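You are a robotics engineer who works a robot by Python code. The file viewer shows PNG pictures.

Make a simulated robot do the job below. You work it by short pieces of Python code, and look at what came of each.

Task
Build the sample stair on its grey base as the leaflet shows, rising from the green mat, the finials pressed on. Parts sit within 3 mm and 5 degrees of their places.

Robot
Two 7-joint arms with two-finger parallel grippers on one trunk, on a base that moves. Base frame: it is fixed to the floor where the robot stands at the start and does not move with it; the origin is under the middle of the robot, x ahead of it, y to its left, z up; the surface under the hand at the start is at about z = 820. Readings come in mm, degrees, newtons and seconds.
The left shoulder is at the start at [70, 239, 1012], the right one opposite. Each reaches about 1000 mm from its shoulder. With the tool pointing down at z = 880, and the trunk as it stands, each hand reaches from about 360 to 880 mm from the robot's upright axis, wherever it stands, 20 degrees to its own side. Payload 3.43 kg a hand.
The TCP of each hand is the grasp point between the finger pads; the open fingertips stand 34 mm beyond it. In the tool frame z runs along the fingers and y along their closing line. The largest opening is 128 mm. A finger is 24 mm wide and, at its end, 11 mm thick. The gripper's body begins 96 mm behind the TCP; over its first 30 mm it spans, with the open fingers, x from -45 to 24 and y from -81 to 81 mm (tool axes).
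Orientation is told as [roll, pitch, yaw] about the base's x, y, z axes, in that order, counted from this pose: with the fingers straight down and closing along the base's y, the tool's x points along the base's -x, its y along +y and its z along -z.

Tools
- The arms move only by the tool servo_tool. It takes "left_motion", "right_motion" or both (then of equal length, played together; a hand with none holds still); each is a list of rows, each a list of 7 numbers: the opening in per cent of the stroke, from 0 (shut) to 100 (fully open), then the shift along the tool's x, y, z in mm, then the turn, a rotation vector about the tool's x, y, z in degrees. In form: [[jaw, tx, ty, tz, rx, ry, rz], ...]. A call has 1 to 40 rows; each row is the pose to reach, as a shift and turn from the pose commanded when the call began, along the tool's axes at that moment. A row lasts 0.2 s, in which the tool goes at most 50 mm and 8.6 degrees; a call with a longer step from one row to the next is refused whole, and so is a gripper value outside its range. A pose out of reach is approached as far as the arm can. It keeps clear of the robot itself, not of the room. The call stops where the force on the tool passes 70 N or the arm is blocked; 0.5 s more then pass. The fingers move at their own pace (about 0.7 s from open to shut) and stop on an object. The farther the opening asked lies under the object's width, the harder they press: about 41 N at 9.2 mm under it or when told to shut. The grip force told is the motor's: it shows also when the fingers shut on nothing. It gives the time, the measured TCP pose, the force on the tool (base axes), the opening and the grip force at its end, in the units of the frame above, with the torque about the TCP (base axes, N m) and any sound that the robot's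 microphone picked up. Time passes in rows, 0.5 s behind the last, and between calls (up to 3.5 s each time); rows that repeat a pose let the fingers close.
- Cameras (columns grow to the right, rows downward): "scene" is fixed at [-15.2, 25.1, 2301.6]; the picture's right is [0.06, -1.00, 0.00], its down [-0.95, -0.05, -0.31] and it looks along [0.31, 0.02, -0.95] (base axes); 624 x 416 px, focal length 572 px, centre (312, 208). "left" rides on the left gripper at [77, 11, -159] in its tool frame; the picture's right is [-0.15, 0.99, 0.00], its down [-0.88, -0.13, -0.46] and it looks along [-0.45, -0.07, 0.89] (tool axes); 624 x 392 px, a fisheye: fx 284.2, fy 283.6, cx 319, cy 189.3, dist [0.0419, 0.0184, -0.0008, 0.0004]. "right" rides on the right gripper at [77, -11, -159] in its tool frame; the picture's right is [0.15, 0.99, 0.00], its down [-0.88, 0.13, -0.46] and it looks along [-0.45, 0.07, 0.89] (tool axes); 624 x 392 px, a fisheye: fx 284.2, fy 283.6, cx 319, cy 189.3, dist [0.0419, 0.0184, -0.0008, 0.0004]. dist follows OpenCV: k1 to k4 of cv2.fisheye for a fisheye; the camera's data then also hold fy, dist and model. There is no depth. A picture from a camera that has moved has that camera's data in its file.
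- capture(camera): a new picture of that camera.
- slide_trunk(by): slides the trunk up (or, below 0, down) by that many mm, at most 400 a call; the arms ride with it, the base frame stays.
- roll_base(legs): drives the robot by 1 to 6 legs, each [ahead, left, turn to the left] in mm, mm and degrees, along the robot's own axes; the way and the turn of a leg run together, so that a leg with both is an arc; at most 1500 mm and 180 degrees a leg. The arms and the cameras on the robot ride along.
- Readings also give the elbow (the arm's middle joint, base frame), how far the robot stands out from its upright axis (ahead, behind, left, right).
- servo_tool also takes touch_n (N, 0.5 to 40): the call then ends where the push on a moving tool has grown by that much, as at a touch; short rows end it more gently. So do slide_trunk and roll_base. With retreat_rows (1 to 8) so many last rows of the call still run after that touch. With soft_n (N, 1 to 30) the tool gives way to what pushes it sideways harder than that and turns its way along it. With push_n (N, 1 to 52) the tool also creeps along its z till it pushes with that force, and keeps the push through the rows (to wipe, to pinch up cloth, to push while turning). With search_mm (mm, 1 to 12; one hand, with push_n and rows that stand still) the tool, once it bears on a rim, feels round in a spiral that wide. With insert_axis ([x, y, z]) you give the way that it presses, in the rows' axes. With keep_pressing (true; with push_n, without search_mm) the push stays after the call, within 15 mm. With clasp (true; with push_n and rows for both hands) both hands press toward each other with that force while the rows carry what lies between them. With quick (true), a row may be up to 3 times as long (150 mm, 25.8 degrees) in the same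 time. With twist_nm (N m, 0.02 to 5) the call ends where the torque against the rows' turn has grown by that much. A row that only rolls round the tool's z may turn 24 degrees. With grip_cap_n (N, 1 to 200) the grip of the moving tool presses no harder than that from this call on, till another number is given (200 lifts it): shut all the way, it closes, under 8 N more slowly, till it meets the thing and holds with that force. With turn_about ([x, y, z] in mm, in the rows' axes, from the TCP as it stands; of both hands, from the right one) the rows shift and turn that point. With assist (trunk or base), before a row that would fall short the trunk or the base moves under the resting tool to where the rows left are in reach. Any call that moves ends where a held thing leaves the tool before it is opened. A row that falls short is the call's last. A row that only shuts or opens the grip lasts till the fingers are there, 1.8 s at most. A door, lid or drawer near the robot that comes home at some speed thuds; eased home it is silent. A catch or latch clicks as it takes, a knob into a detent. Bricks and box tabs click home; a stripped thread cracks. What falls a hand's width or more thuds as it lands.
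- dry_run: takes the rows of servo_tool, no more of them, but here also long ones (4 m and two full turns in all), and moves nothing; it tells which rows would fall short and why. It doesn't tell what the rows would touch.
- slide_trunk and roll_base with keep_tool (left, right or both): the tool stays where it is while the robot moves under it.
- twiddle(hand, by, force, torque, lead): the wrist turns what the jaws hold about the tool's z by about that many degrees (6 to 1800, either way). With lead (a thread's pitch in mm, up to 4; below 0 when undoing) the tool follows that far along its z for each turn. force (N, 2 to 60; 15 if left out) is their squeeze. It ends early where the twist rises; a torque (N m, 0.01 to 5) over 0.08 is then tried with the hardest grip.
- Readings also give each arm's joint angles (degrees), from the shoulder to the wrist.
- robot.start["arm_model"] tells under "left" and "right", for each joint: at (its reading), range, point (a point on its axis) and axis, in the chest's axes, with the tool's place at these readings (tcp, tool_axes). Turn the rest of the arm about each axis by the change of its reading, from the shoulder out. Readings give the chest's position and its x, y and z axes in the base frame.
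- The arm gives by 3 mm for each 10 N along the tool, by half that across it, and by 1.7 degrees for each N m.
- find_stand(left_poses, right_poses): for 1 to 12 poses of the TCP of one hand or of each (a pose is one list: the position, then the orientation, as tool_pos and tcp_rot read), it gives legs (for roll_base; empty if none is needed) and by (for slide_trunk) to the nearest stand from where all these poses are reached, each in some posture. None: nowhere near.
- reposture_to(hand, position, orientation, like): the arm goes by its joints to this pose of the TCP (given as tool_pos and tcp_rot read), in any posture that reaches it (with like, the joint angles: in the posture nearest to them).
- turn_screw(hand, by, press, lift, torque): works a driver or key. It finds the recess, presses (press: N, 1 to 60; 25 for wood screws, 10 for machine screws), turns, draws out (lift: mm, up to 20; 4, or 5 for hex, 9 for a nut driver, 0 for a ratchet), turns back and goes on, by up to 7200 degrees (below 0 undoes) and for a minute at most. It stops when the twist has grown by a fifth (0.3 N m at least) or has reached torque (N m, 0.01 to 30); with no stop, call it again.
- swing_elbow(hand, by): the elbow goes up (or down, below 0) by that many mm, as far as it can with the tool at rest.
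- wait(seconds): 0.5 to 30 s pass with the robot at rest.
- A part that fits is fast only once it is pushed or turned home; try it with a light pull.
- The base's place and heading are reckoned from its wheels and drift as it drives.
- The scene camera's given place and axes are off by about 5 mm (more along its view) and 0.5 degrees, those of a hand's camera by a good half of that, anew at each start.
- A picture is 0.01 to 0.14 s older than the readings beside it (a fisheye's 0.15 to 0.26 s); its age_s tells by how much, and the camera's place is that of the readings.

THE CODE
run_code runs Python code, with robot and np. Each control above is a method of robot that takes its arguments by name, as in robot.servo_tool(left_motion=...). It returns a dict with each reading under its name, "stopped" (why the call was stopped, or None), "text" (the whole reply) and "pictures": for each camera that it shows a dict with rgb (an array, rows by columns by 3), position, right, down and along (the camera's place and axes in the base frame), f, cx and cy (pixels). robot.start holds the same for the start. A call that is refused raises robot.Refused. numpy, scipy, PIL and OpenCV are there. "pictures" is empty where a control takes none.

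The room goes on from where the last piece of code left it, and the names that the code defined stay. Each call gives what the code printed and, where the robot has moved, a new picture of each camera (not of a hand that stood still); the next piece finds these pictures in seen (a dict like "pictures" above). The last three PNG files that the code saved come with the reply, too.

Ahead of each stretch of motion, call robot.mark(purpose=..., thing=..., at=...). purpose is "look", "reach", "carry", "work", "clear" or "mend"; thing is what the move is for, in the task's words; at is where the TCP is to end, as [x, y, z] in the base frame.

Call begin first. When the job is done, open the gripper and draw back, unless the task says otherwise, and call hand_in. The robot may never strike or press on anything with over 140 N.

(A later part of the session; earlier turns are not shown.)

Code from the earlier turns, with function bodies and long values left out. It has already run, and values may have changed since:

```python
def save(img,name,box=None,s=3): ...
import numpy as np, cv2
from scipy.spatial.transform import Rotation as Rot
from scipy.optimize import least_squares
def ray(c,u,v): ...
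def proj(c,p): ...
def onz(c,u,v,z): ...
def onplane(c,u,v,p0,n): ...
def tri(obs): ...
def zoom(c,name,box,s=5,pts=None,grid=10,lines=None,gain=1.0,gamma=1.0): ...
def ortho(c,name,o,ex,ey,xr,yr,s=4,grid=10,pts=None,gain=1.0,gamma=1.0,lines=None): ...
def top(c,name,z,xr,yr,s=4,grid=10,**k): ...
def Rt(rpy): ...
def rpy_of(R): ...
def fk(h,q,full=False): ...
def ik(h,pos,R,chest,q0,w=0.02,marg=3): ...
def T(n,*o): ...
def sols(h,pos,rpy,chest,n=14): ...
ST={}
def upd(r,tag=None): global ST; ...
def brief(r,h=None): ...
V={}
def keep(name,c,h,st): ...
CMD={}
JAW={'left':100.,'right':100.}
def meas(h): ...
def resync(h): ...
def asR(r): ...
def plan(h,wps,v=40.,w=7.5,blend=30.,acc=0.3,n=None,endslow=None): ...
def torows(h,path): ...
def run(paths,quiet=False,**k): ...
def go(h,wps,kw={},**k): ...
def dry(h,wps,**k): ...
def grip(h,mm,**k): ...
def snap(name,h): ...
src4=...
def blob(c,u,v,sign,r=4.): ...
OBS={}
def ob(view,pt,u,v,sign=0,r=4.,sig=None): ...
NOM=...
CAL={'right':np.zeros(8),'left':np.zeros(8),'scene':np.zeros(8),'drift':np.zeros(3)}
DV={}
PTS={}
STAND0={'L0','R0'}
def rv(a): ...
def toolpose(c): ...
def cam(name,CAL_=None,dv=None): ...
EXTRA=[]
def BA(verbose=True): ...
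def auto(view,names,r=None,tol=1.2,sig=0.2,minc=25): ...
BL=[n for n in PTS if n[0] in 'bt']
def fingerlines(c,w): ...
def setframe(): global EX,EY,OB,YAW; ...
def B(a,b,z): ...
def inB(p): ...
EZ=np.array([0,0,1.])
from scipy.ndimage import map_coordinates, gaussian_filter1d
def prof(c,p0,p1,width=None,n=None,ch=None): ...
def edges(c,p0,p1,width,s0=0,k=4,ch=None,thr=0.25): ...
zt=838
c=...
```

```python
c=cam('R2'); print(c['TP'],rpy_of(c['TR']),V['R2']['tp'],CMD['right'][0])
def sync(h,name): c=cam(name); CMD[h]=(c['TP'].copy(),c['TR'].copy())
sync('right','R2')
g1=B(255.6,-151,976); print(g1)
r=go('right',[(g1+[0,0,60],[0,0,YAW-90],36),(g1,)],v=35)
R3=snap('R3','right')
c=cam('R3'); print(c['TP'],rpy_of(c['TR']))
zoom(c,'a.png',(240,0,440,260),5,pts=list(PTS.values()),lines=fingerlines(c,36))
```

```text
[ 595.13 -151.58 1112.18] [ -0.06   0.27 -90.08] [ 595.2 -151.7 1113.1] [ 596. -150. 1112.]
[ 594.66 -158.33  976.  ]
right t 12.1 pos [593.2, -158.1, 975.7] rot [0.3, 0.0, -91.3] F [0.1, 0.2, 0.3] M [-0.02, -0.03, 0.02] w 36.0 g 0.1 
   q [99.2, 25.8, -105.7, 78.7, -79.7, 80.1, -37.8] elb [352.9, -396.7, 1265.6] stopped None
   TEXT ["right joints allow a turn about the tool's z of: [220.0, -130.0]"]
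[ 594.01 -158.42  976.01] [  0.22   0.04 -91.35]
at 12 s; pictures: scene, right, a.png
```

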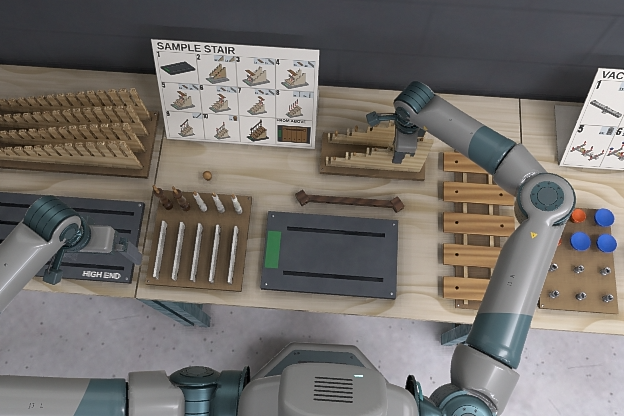

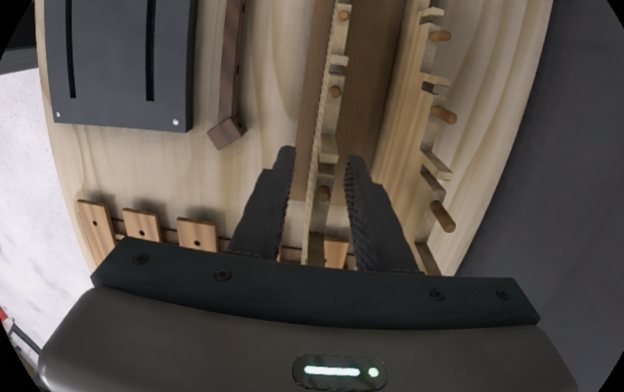

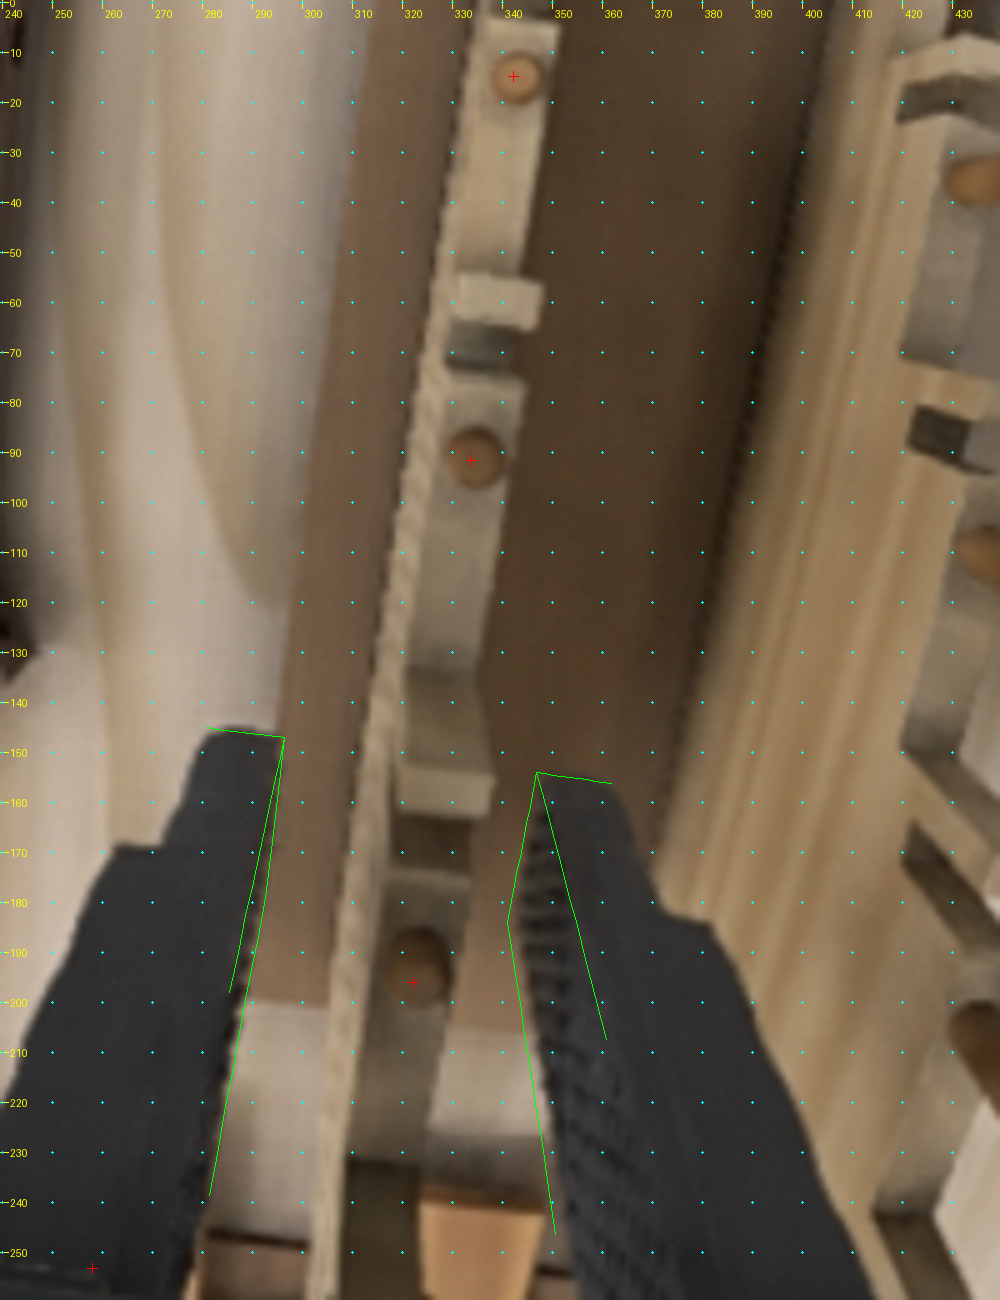

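```python
r=grip('right',0)
R4=snap('R4','right')
auto('R3',BL,tol=2); auto('R4',BL,tol=2)
c=cam('R4'); print(c['TP'],rpy_of(c['TR']))
zoom(cam('R3'),'a.png',(400,0,480,260),5,pts=list(PTS.values()))
zoom(c,'b.png',(270,0,380,260),5,pts=list(PTS.values()))
zoom(cam('R3'),'c.png',(40,0,260,260),5,pts=list(PTS.values()))
```

```text
right t 12.7 pos [593.6, -158.5, 975.6] rot [0.2, -0.1, -91.3] F [-0.6, -0.7, 0.8] M [0.02, -0.02, 0.0] w 9.9 g 41.5 
   q [99.2, 25.7, -105.7, 78.6, -79.7, 80.1, -37.8] elb [352.9, -396.7, 1265.6] stopped None
   TEXT ["right joints allow a turn about the tool's z of: [220.0, -130.0]"]
R3 [('bNR', np.float64(1.1), np.float64(-0.6)), ('bFR', np.float64(1.0), np.float64(-0.5)), ('t3L', np.float64(0.6), np.float64(-0.7)), ('t2L', np.float64(0.8), np.float64(-0.8)), ('t1L', np.float64(0.7), np.float64(-0.9))]
R4 [('bNR', np.float64(0.5), np.float64(-0.4)), ('bFR', np.float64(0.7), np.float64(-0.2)), ('t4L', np.float64(0.4), np.float64(-0.2)), ('t3L', np.float64(0.4), np.float64(-0.3)), ('t2L', np.float64(0.4), np.float64(-0.4)), ('t1L', np.float64(0.3), np.float64(-0.4))]
[ 594.42 -158.8   975.92] [  0.16  -0.02 -91.36]
at 13 s; pictures: scene, right, a.png, b.png, c.png
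```

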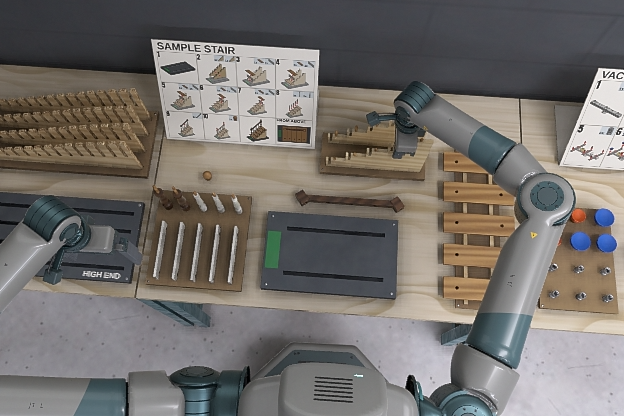

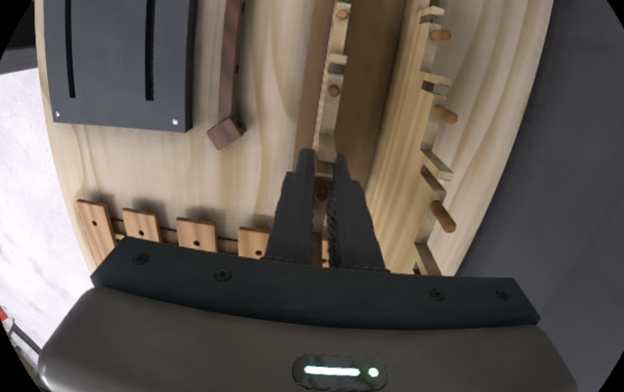

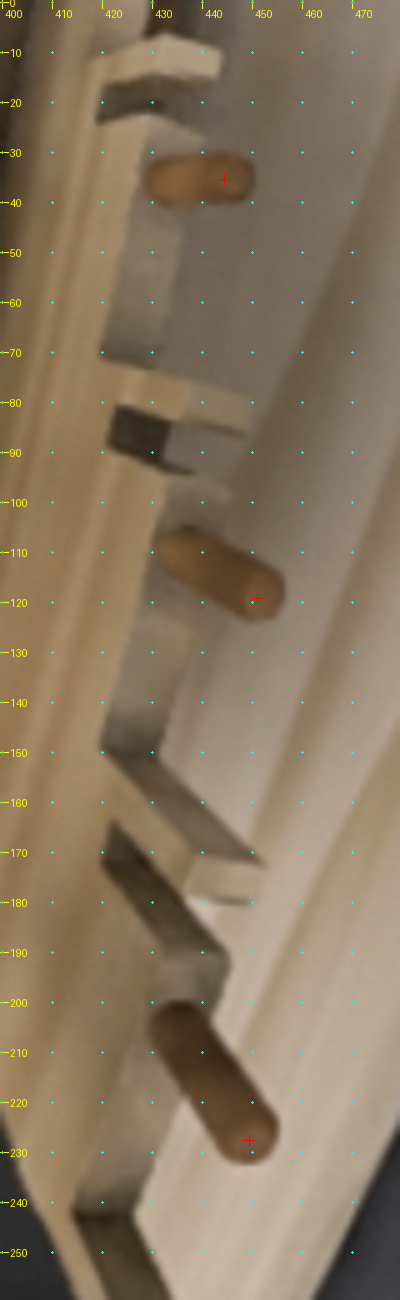

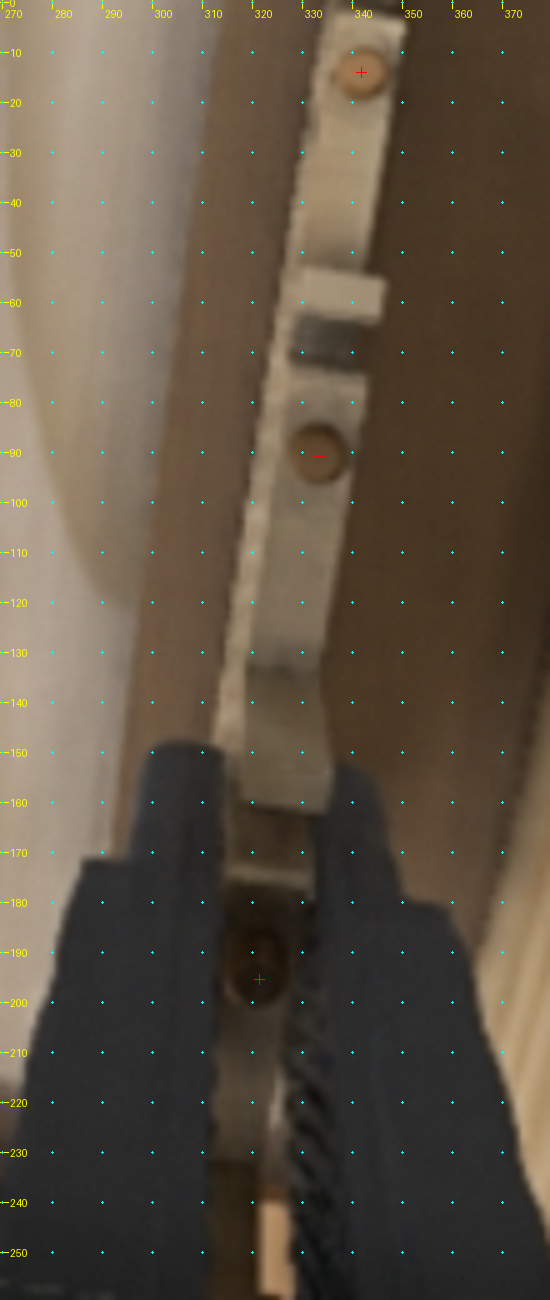

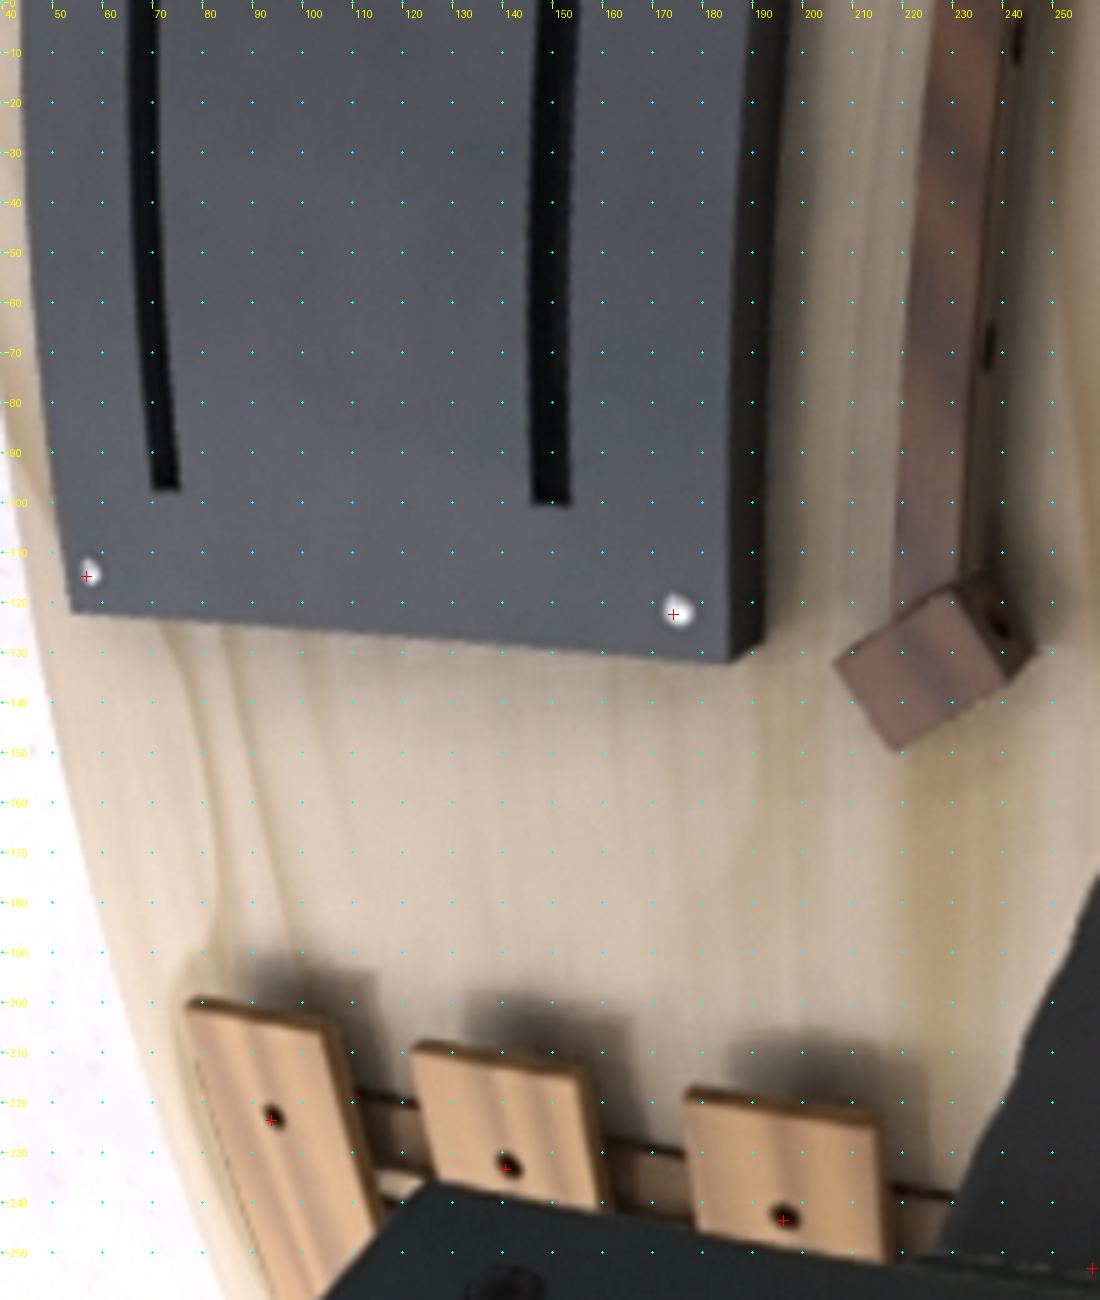

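```python
for n,u,v in [('np2',343,15),('np3',334.5,91.3),('np4',322.5,194.3),('fp2',445.5,35.2),('fp3',451,118),('fp4',449,226.3)]: ob('R3',n,u,v,sig=0.6)
for k,o in list(OBS.items()):
    if k[0][0]=='b': OBS[k]=(o[0],o[1],0.3)
BA(1); setframe()
for n in PTS: 
    if n[:2] in('np','fp'): print(n,inB(PTS[n]))
aN=np.mean([inB(PTS['np%d'%i])[0] for i in range(2,5)]); aF=np.mean([inB(PTS['fp%d'%i])[0] for i in range(2,5)]); print(aN,aF)
ortho(cam('R3'),'a.png',B(aF-5,0,0),-EY,EZ,(-40,240),(820,1070),s=5,grid=10)
ortho(cam('R1'),'b.png',B(aN-5,0,0),-EY,EZ,(-40,240),(820,1070),s=5,grid=10)
```

```text
cost 17.408169047738916 n 142
right [ 0.52 -0.44  3.05 -0.06 -0.01 -0.07 -0.22 -0.25] +- [0.74 0.84 2.37 0.1  0.13 0.18 0.29 0.29]
left [ 3.41 -0.47 -2.74  0.16  0.17 -0.33 -0.3  -0.23] +- [2.21 1.86 2.33 0.14 0.13 0.18 0.3  0.3 ]
scene [ 1.09  2.74  2.68 -0.36  0.02 -0.26 -0.25 -0.25] +- [4.01 4.3  4.41 0.16 0.16 0.19 0.3  0.3 ]
drift [0.85 0.53 0.04] +- [0.77 0.84 0.07]
L0 rms 0.06 [ 0.03  0.   -0.07  0.05  0.01 -0.01] []
L1 rms 0.10 [-0.15 -0.02  0.16 -0.05 -0.02 -0.  ] []
R0 rms 0.13 [ 0.02  0.03 -0.24  0.01  0.01  0.02] []
R1 rms 0.13 [ 0.03 -0.11  0.25 -0.02 -0.03 -0.01] []
R2 rms 0.12 [ 0.24  0.23 -0.38  0.03 -0.06 -0.04] []
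R3 rms 0.09 [-0.07 -0.13  0.4  -0.02  0.06  0.01] []
R4 rms 0.03 [-0.1  -0.03 -0.12  0.01 -0.01  0.02] []
S0 rms 0.07  []
S2 rms 0.36  [('rr2', array([0.9, 0.8]))]
frame [342.94  -1.18 837.91] -1.3912418765558414
np1 [256.58   9.   878.5 ]
np2 [256.22 -43.2  916.45]
np3 [256.24 -95.48 954.75]
np4 [ 256.   -146.97  994.43]
np5 [ 256.1  -197.77 1033.92]
fp1 [326.29   8.88 896.23]
fp2 [326.62 -43.52 935.58]
fp3 [326.83 -95.58 973.44]
fp4 [ 326.9  -147.95 1011.41]
fp5 [ 326.09 -197.44 1052.61]
256.14984100933634 326.78415440679186
at 13 s; pictures: a.png, b.png
```

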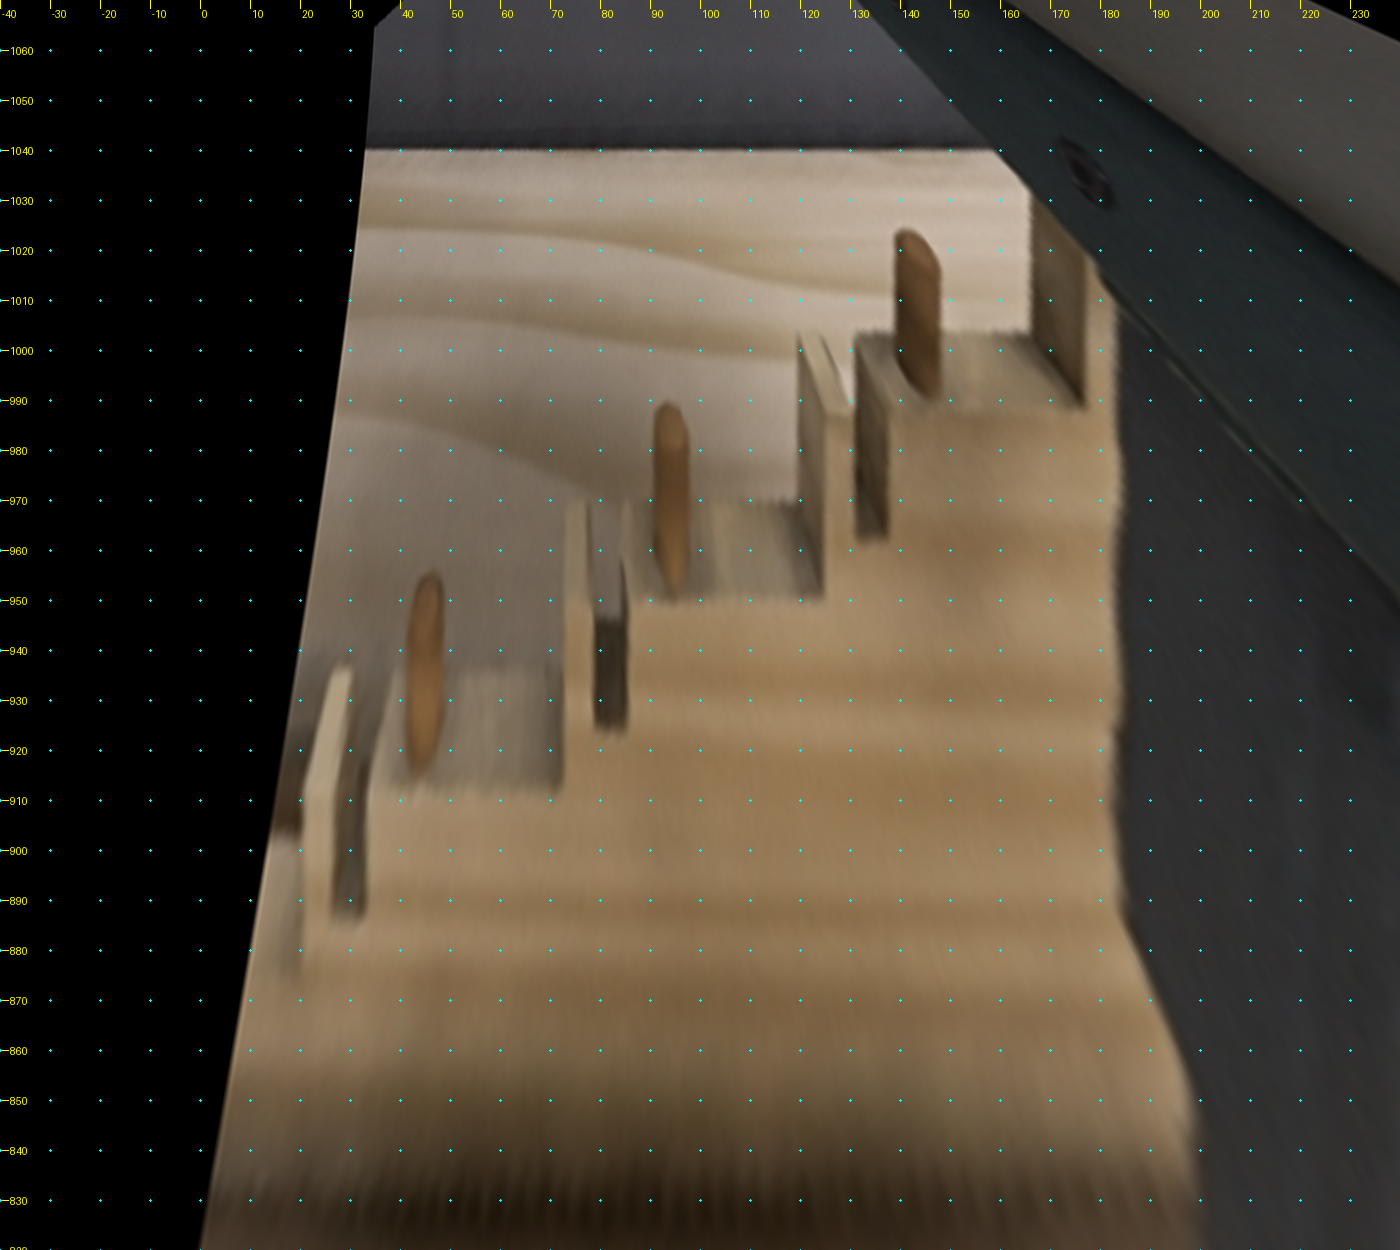

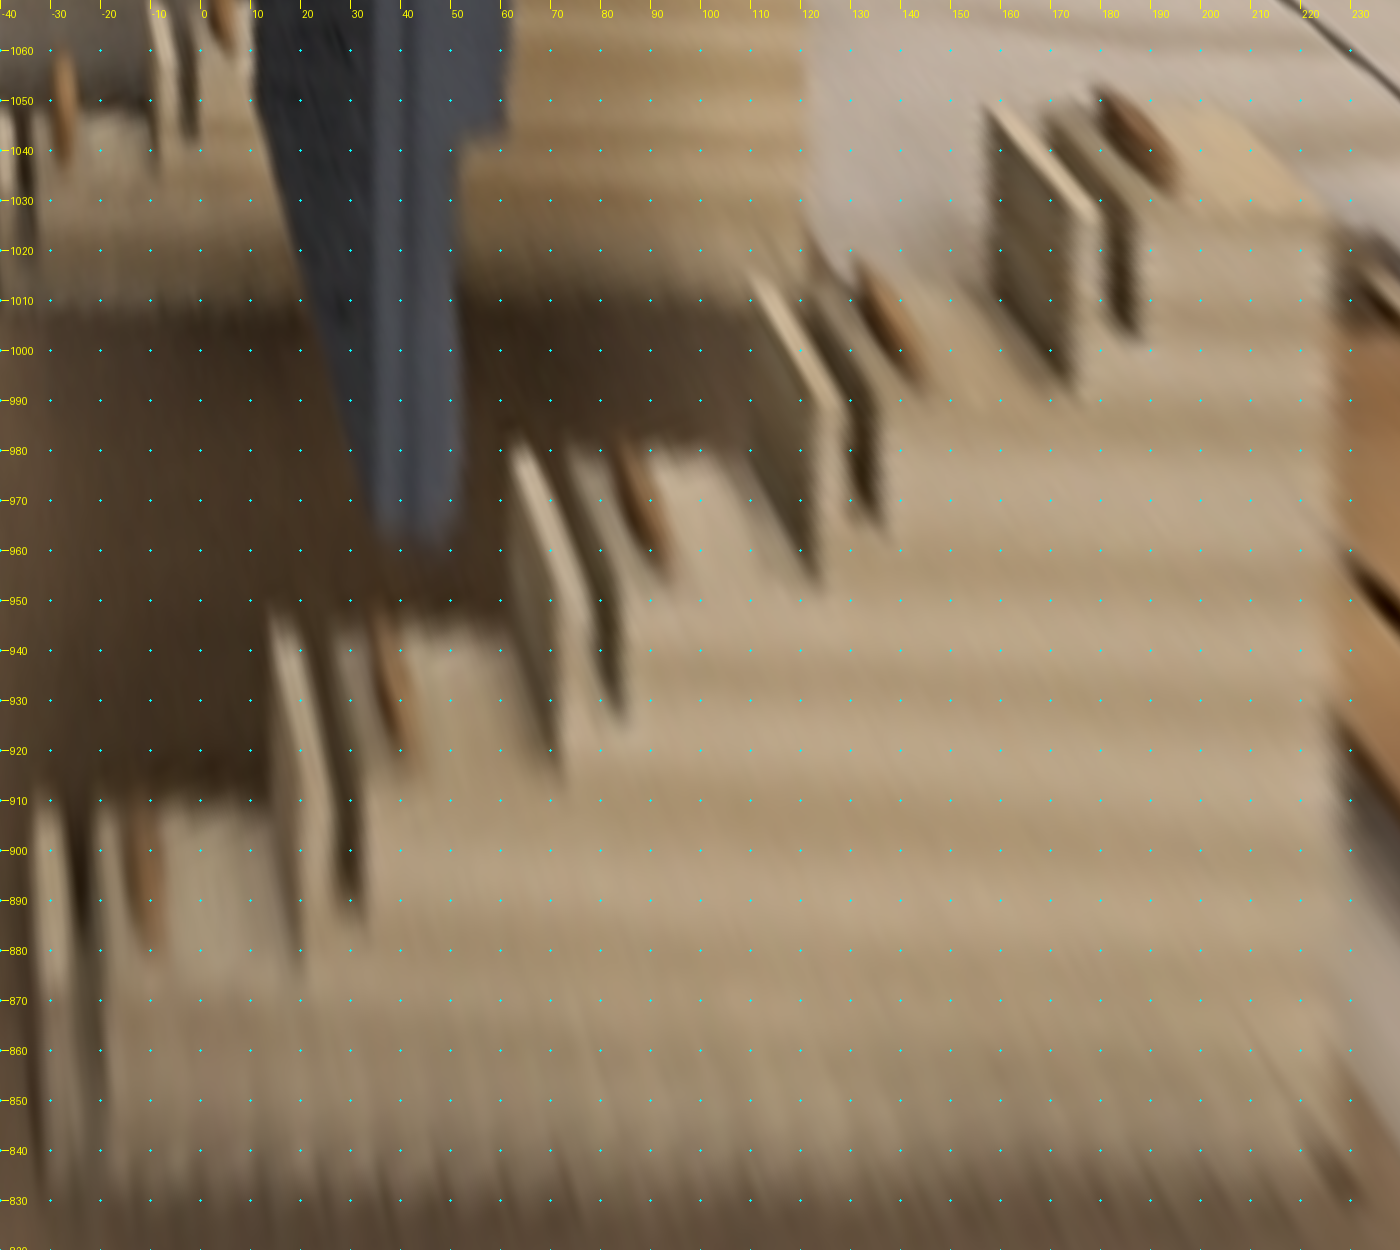

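```python
c=cam('R4'); print(inB(c['TP']),rpy_of(c['TR']))
sync('right','R4'); gp,gR=CMD['right']
tg=gp+EX*(-315.25)+EY*90.1
robot.mark(purpose='carry',thing='stringer with short pegs',at=list(tg))
path=plan('right',[(gp+[0,0,28],),(gp+[0,0,60]-EX*25,),(tg+[0,0,60]+EX*25,),(tg+[0,0,32],)],v=34,blend=14,acc=0.2)
print([ (p[1]-gp).round(1) for p in path[:5]])
print(robot.dry_run(right_motion=torows('right',path))['text'])
r=run({'right':path})
R5=snap('R5','right')
auto('R5',BL,tol=2)
c=cam('R5'); print(inB(c['TP']),rpy_of(c['TR']))
zoom(c,'a.png',(250,0,400,260),5,pts=list(PTS.values()),gamma=.7)
```

```text
[ 255.13 -151.51  975.8 ] [  0.17  -0.01 -91.34]
[array([0. , 0. , 8.7]), array([-1.8,  0. , 25.4]), array([-14.8,   0.4,  47. ]), array([-40.9,   6.4,  60. ]), array([-72.3,  18. ,  60. ])]
every row is in reach
right t 16.1 pos [281.5, -58.5, 1009.2] rot [0.1, -0.2, -91.3] F [0.2, 0.0, -1.5] M [-0.04, -0.01, 0.01] w 9.9 g 40.7 
   q [108.0, 23.2, -103.1, 134.3, -82.2, 74.6, 19.5] elb [346.1, -376.5, 1330.3] stopped None
   TEXT ["right joints allow a turn about the tool's z of: [180.0, -190.0]"]
R5 [('bFR', np.float64(-0.0), np.float64(-0.0))]
[ -60.2   -58.81 1008.85] [  0.1   -0.13 -91.32]
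at 16 s; pictures: scene, right, a.png
```

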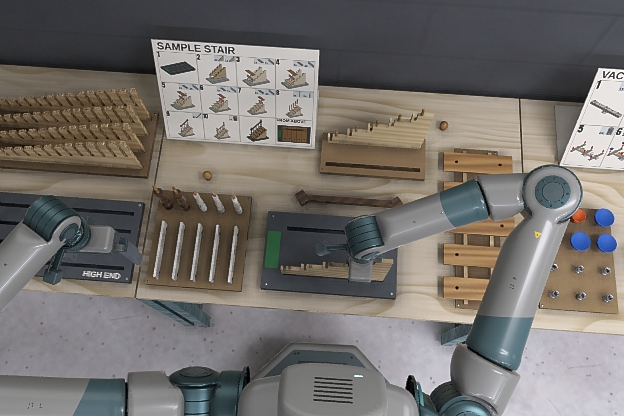

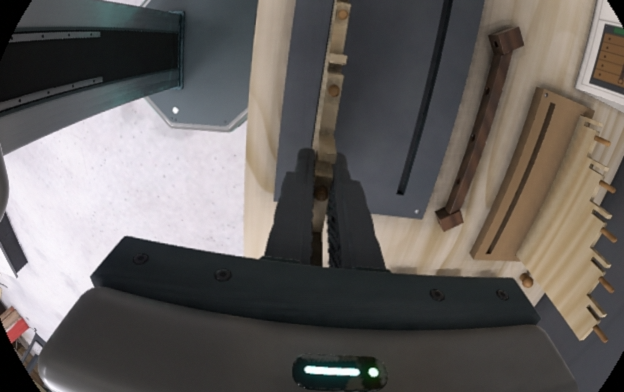

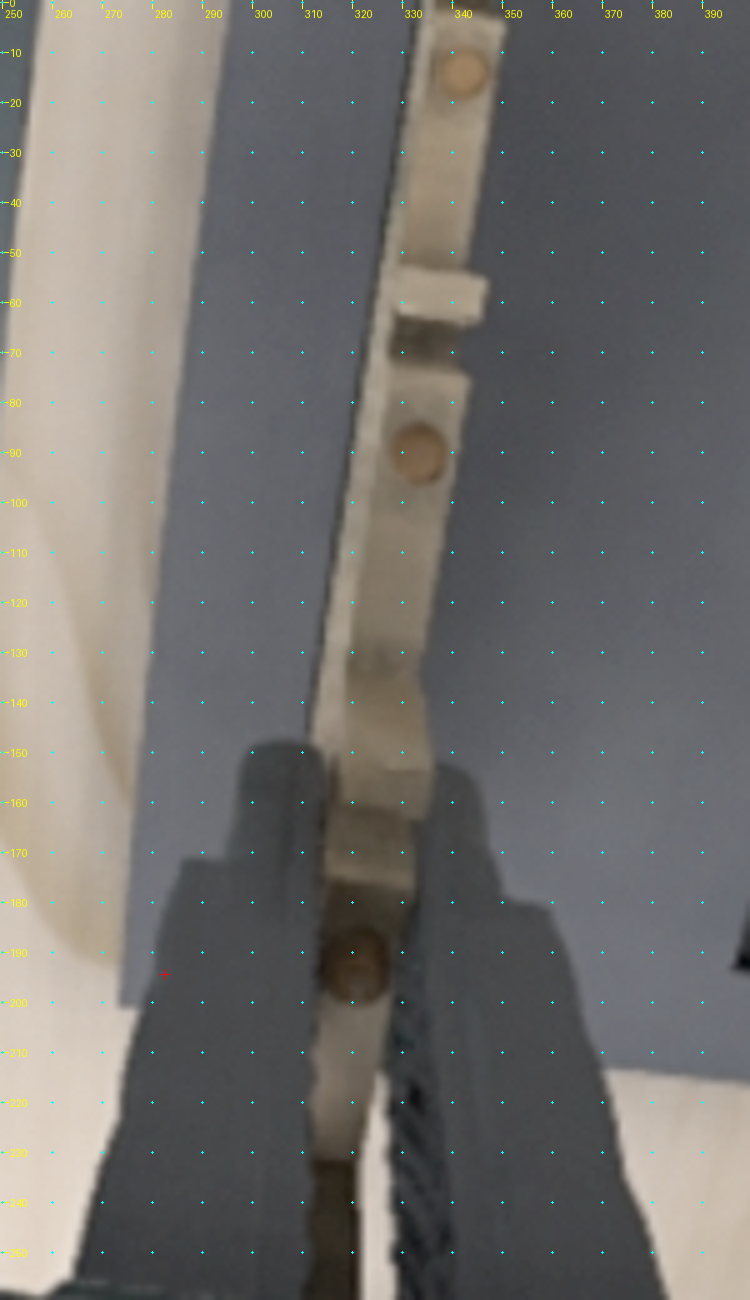

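```python
S3=keep('S3',seen['scene'],'scene',ST)
def slotmeas(v,zt,A=(-59.3,60.7),bs=(-120,-80,-40,0,40,90)):
    c=cam(v); print(v,zt)
    for a0 in A:
        out=[]
        for b0 in bs:
            uv=proj(c,B(a0,b0,zt))
            if 3<uv[1]<389:
                e=edges(c,B(a0-9,b0,zt),B(a0+9,b0,zt),EY*15,a0-9,4,thr=.15); 
                lo=[x for x in e if x[1]<0]; hi=[x for x in e if x[1]>0]
                out.append((b0,lo[0][0] if lo else None,hi[-1][0] if hi else None))
        print('  across',a0,out)
        for b0 in (-138.5,121.5):
            uv=proj(c,B(a0,b0,zt))
            if 3<uv[1]<389: print('  end',a0,b0,edges(c,B(a0,b0-8,zt),B(a0,b0+8,zt),EX*2.5,b0-8,2))
zt=838.5
for v in ['S2','R1','R2','R3','R5','L0','L1']: slotmeas(v,zt)
for v in ['R5','S3']:
    c=cam(v)
    for z in (836,838):
        print(v,z,'rack slot',[edges(c,B(246,b,z),B(266,b,z),EY*15,246,3) for b in (-200,-100,0)],edges(c,B(256,-238,z),B(256,-218,z),EX*2.5,-238,2),edges(c,B(256,21,z),B(256,41,z),EX*2.5,21,2))
c=cam('R5')
for b0 in (-20,0,20,40,60):
    print(b0,edges(c,B(-72,b0,zt),B(-56,b0,zt),EY*8,-72,3,thr=.05), edges(c,B(-115,b0,zt),B(-95,b0,zt),EY*8,-115,1),edges(cam('R2'),B(-115,b0-80,zt),B(-95,b0-80,zt),EY*8,-115,1),edges(cam('R3'),B(-115,b0-100,zt),B(-95,b0-100,zt),EY*8,-115,1))
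```

```text
S2 838.5
  across -59.3 [(-120, -64.4, -53.5), (-80, -64.4, -53.3), (-40, -64.4, -53.5), (0, -64.3, -53.4), (40, -64.3, -53.6), (90, -64.3, -53.6)]
  end -59.3 -138.5 [(-138.4, -21)]
  end -59.3 121.5 [(121.9, 21), (125.2, -7)]
  across 60.7 [(-120, 55.9, 66.6), (-80, 55.8, 66.6), (-40, 55.7, 66.5), (0, 55.8, 66.7), (40, 55.8, 66.7), (90, 55.9, 66.7)]
  end 60.7 -138.5 [(-139.3, -33), (-135.9, 10)]
  end 60.7 121.5 [(122.2, 21), (125.7, -6)]
R1 838.5
  across -59.3 []
  across 60.7 [(40, 55.4, 66.3), (90, 55.4, 66.2)]
  end 60.7 121.5 [(122.5, 12)]
R2 838.5
  across -59.3 [(-120, -64.6, -54.3), (-80, -64.8, -53.9), (-40, -64.6, -54.2)]
  end -59.3 -138.5 [(-139.1, -23)]
  across 60.7 [(-120, 55.6, 66.1), (-80, 55.6, 66.1), (-40, 55.6, 66.2)]
  end 60.7 -138.5 [(-139.2, -30)]
R3 838.5
  across -59.3 [(-120, -64.4, -53.8), (-80, -64.5, -54.0), (-40, -64.5, -53.7)]
  end -59.3 -138.5 [(-139.3, -38)]
  across 60.7 [(-120, 55.6, 66.3), (-80, 55.5, 66.3), (-40, 55.4, 66.2)]
  end 60.7 -138.5 [(-139.2, -40)]
R5 838.5
  across -59.3 [(-120, -67.7, -55.9), (-80, -65.9, -63.6), (-40, -66.0, -63.7), (0, -65.9, -63.7), (40, -65.7, -63.8)]
  end -59.3 -138.5 [(-144.6, -1), (-132.3, -1)]
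  across 60.7 [(-120, 55.6, 66.6), (-80, 55.4, 66.4), (-40, 55.6, 66.6), (0, 55.5, 66.5), (40, 55.6, 66.6), (90, 55.6, 66.7)]
  end 60.7 -138.5 [(-139.1, -23)]
L0 838.5
  across -59.3 [(-120, -64.3, -53.5), (-80, -64.6, -53.2), (-40, -64.6, -53.5), (0, -64.5, -53.5), (40, -64.5, -53.4), (90, -64.7, -53.4)]
  end -59.3 -138.5 [(-139.1, -14)]
  end -59.3 121.5 [(121.8, 9)]
  across 60.7 [(-120, 56.0, 66.1), (-80, 55.4, 66.4), (-40, 55.6, 66.4), (0, 55.8, 66.7), (40, 55.5, 66.4), (90, 55.4, 66.6)]
  end 60.7 -138.5 [(-138.8, -15)]
  end 60.7 121.5 [(121.9, 12)]
L1 838.5
  across -59.3 [(-120, -63.7, -53.3), (-80, -64.5, -53.3), (-40, -64.3, -53.4), (0, -64.1, -53.1), (40, -64.1, -53.4), (90, -64.3, -53.4)]
  end -59.3 -138.5 [(-139.3, -15)]
  end -59.3 121.5 [(122.5, 11)]
  across 60.7 [(-120, 56.3, 66.7), (-80, 55.8, 66.5), (-40, 56.1, 66.5), (0, 55.5, 66.9), (40, 56.1, 66.4), (90, 55.6, 66.7)]
  end 60.7 -138.5 [(-138.6, -13)]
  end 60.7 121.5 [(122.3, 12)]
R5 836 rack slot [[(250.3, -16), (261.4, 15)], [(250.1, -16), (261.6, 15)], [(250.2, -17), (261.7, 17)]] [(-229.2, -26)] [(32.5, 24)]
R5 838 rack slot [[(248.4, -16), (259.4, 15)], [(248.1, -16), (259.5, 15)], [(248.2, -17), (259.7, 17)]] [(-227.8, -25)] [(32.5, 22)]
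S3 836 rack slot [[(250.0, -20), (261.7, 20)], [(250.2, -23), (254.7, 6), (261.9, 22)], [(250.2, -19), (261.7, 18)]] [(-229.2, -36), (-225.6, 11)] [(31.8, 20)]
S3 838 rack slot [[(249.2, -20), (260.9, 20)], [(249.4, -23), (253.9, 6), (261.1, 22)], [(249.3, -19), (260.9, 19)]] [(-228.9, -35), (-225.3, 12)] [(31.7, 22)]
-20 [(-65.9, -14), (-63.8, 36), (-58.4, -18)] [(-104.6, -25)] [(-103.5, -20)] [(-103.8, -27)]
0 [(-66.0, -13), (-63.5, 40), (-59.4, -22)] [(-104.5, -28)] [(-103.8, -15)] [(-103.7, -29)]
20 [(-65.8, -12), (-63.7, 41), (-60.7, -7)] [(-104.7, -26)] [(-103.6, -22)] [(-103.7, -32)]
40 [(-65.8, -14), (-63.8, 29), (-60.3, 6)] [(-104.6, -25)] [(-104.0, -26)] [(-103.7, -31)]
60 [(-65.9, -15), (-63.6, 36), (-60.5, -16)] [(-104.7, -25)] [(-103.8, -22)] [(-104.2, -32)]
at 16 s; pictures: none, as the robot has not moved
```

```python
def rel(h,steps,jaw=None):
    """steps: base-frame shifts (optionally with a base-frame rotation vector) from the commanded pose"""
    p0,R0_=CMD[h]; j=JAW[h] if jaw is None else jaw/1.28
    return [(j,p0+np.array(s[:3],float),(rv(s[3:6]) if len(s)>3 else np.eye(3))@R0_) for s in steps]
d=EX*0.4+EY*(-2.5)
steps=[d*.6+[0,0,-2],d+[0,0,-5]]+[d+[0,0,-z] for z in np.arange(8,40,3.)]
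r=run({'right':rel('right',steps)},touch_n=5)
print(inB(r['right_tool_pos']))
```

```text
right t 18.2 pos [280.7, -63.9, 992.7] rot [0.0, -0.2, -91.3] F [-0.3, 0.3, -1.0] M [-0.04, -0.02, 0.01] w 9.9 g 40.6 
   q [107.1, 23.4, -104.9, 134.8, -84.4, 73.6, 19.9] elb [348.3, -380.5, 1322.1] stopped stopped in row 8 (right hand): the force on the tool changed by as much as was asked; the commanded pose now lies on the row's line, as far along as the tool got
   TEXT ["right joints allow a turn about the tool's z of: [150.0, -190.0]", "stopped in row 8 (right hand): the force on the tool changed by as much as was asked; the commanded pose now lies on the row's line, as far along as the tool got"]
[-60.7  -64.22 992.7 ]
at 18 s; pictures: scene, right
```

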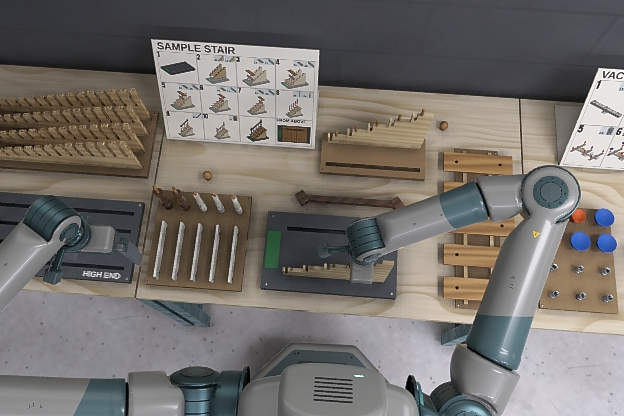

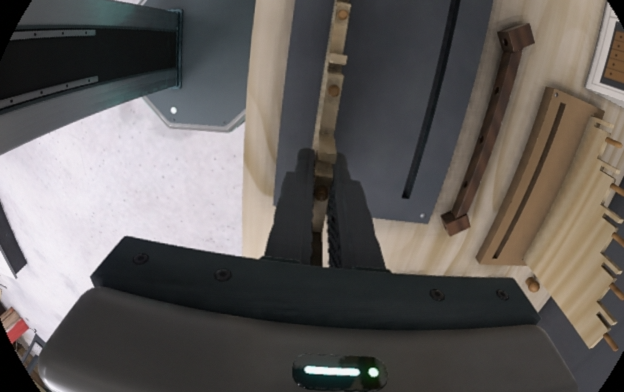

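```python
R6=keep('R6',seen['right'],'right',ST); S4=keep('S4',seen['scene'],'scene',ST)
c=cam('R6'); print(inB(c['TP']),rpy_of(c['TR']))
auto('R6',BL,tol=2); slotmeas('R6',zt,A=(61,))
for b0 in (-20,20,60):
    print(b0,edges(c,B(-72,b0,zt),B(-56,b0,zt),EY*8,-72,3,thr=.05), edges(c,B(-115,b0,zt),B(-95,b0,zt),EY*8,-115,1))
R6b=snap('R6b','right'); c=cam('R6b'); print(inB(c['TP']),rpy_of(c['TR']),R6b['position'],R6['position'])
zoom(S4,'a.png',(270,245,405,300),10)
zoom(c,'b.png',(290,0,370,160),8,gamma=.7)
```

```text
[-60.48 -63.4  992.09] [  0.05  -0.09 -91.31]
R6 [('bFR', np.float64(0.5), np.float64(0.4))]
R6 838.5
  across 61 [(-120, 56.8, 67.7), (-80, 56.6, 67.4), (-40, 56.5, 67.7), (0, 56.6, 67.5), (40, 56.6, 67.6), (90, 56.5, 67.6)]
  end 61 -138.5 [(-140.5, -24)]
-20 [(-64.8, 29), (-59.5, -20), (-56.6, -5)] [(-104.0, -27)]
20 [(-64.8, 29), (-61.8, -5), (-59.8, 2)] [(-104.0, -28)]
60 [(-64.7, 30), (-61.5, -13), (-57.2, 3)] [(-104.3, -25)]
[-60.48 -63.4  992.09] [  0.05  -0.09 -91.31] [ 271.5   14.7 1150.7] [ 271.5   14.7 1150.7]
at 18 s; pictures: a.png, b.png
```

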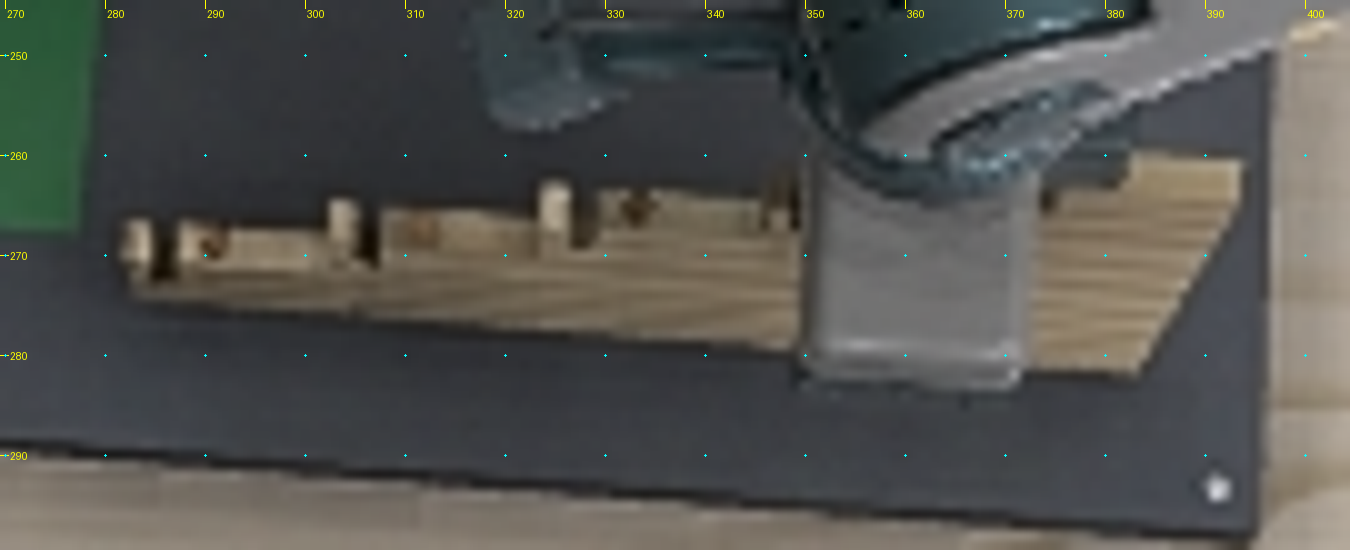

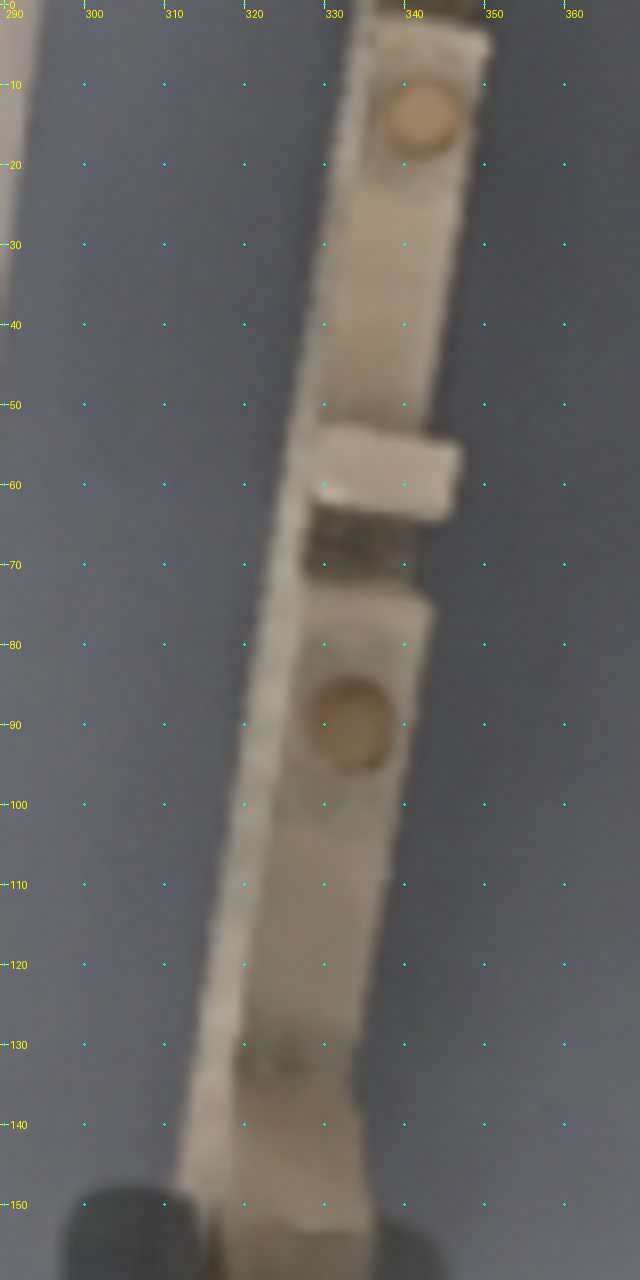

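```python
d=EX*1.5+EY*1.0
r=run({'right':rel('right',[d+[0,0,0.8]])})
robot.mark(purpose='work',thing='stringer with short pegs',at=list(tg))
def press(h,n,search=None,rows=3,**k):
    if search: k['search_mm']=search
    return run({h:rel(h,[[0,0,0]]*rows)},push_n=n,**k)
r=press('right',12,3); print(inB(r['right_tool_pos']))
```

```text
right t 18.7 pos [281.9, -62.1, 993.3] rot [0.1, -0.1, -91.2] F [-0.1, -0.4, -1.6] M [0.0, 0.03, 0.0] w 9.9 g 41.4 
   q [107.1, 23.5, -104.8, 134.7, -84.2, 73.7, 19.6] elb [345.7, -381.5, 1322.8] stopped None
   TEXT ["right joints allow a turn about the tool's z of: [150.0, -190.0]"]
right t 35.7 pos [282.6, -60.0, 990.0] rot [0.1, -0.7, -89.3] F [-0.6, 4.3, 6.8] M [-0.29, 0.05, -1.06] w 10.1 g 40.7 
   q [105.3, 23.3, -103.6, 134.4, -85.0, 75.6, 17.9] elb [351.3, -380.5, 1311.5] stopped None
   TEXT ["right joints allow a turn about the tool's z of: [160.0, -180.0]", 'the right tool went since the first touch: [0.2, 0.1, -2.2]']
[-58.89 -60.27 990.  ]
at 36 s; pictures: scene
```

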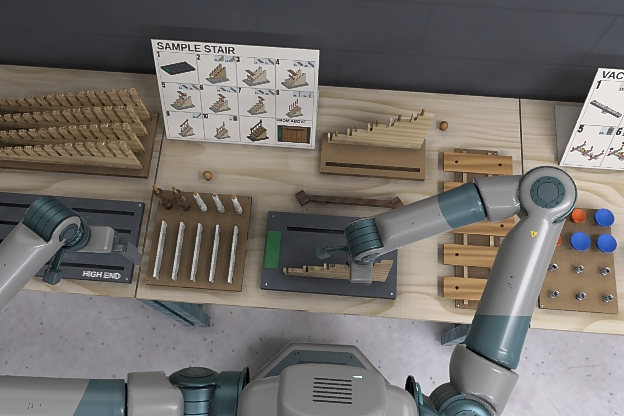

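```python
R7=snap('R7','right'); S5=keep('S5',seen['scene'],'scene',ST)
c=cam('R7'); print(inB(c['TP']),rpy_of(c['TR']))
auto('R7',BL,tol=3); slotmeas('R7',zt,A=(61,))
for b0 in (-20,20,60):
    print(b0,edges(c,B(-72,b0,zt),B(-56,b0,zt),EY*8,-72,3,thr=.05), edges(c,B(-115,b0,zt),B(-95,b0,zt),EY*8,-115,1))
zoom(S5,'a.png',(270,245,405,300),10)
zoom(c,'b.png',(290,0,370,260),5,gamma=.7)
```

```text
[-59.38 -60.82 990.13] [  0.07  -0.63 -89.28]
R7 [('bNR', np.float64(-0.8), np.float64(-0.2)), ('bFR', np.float64(0.8), np.float64(0.6))]
R7 838.5
  across 61 [(-120, 57.0, 67.9), (-80, 57.0, 67.9), (-40, 56.9, 68.0), (0, 57.1, 68.1), (40, 57.2, 68.1), (90, 57.2, 68.2)]
  end 61 -138.5 [(-140.4, -22)]
-20 [(-66.0, -4), (-63.6, 33), (-56.8, -27)] [(-104.0, -26)]
20 [(-63.8, 28), (-59.8, -7), (-57.7, 5)] [(-103.9, -25)]
60 [(-66.8, -3), (-64.1, 25), (-57.2, -2)] [(-103.9, -27)]
at 36 s; pictures: a.png, b.png
```

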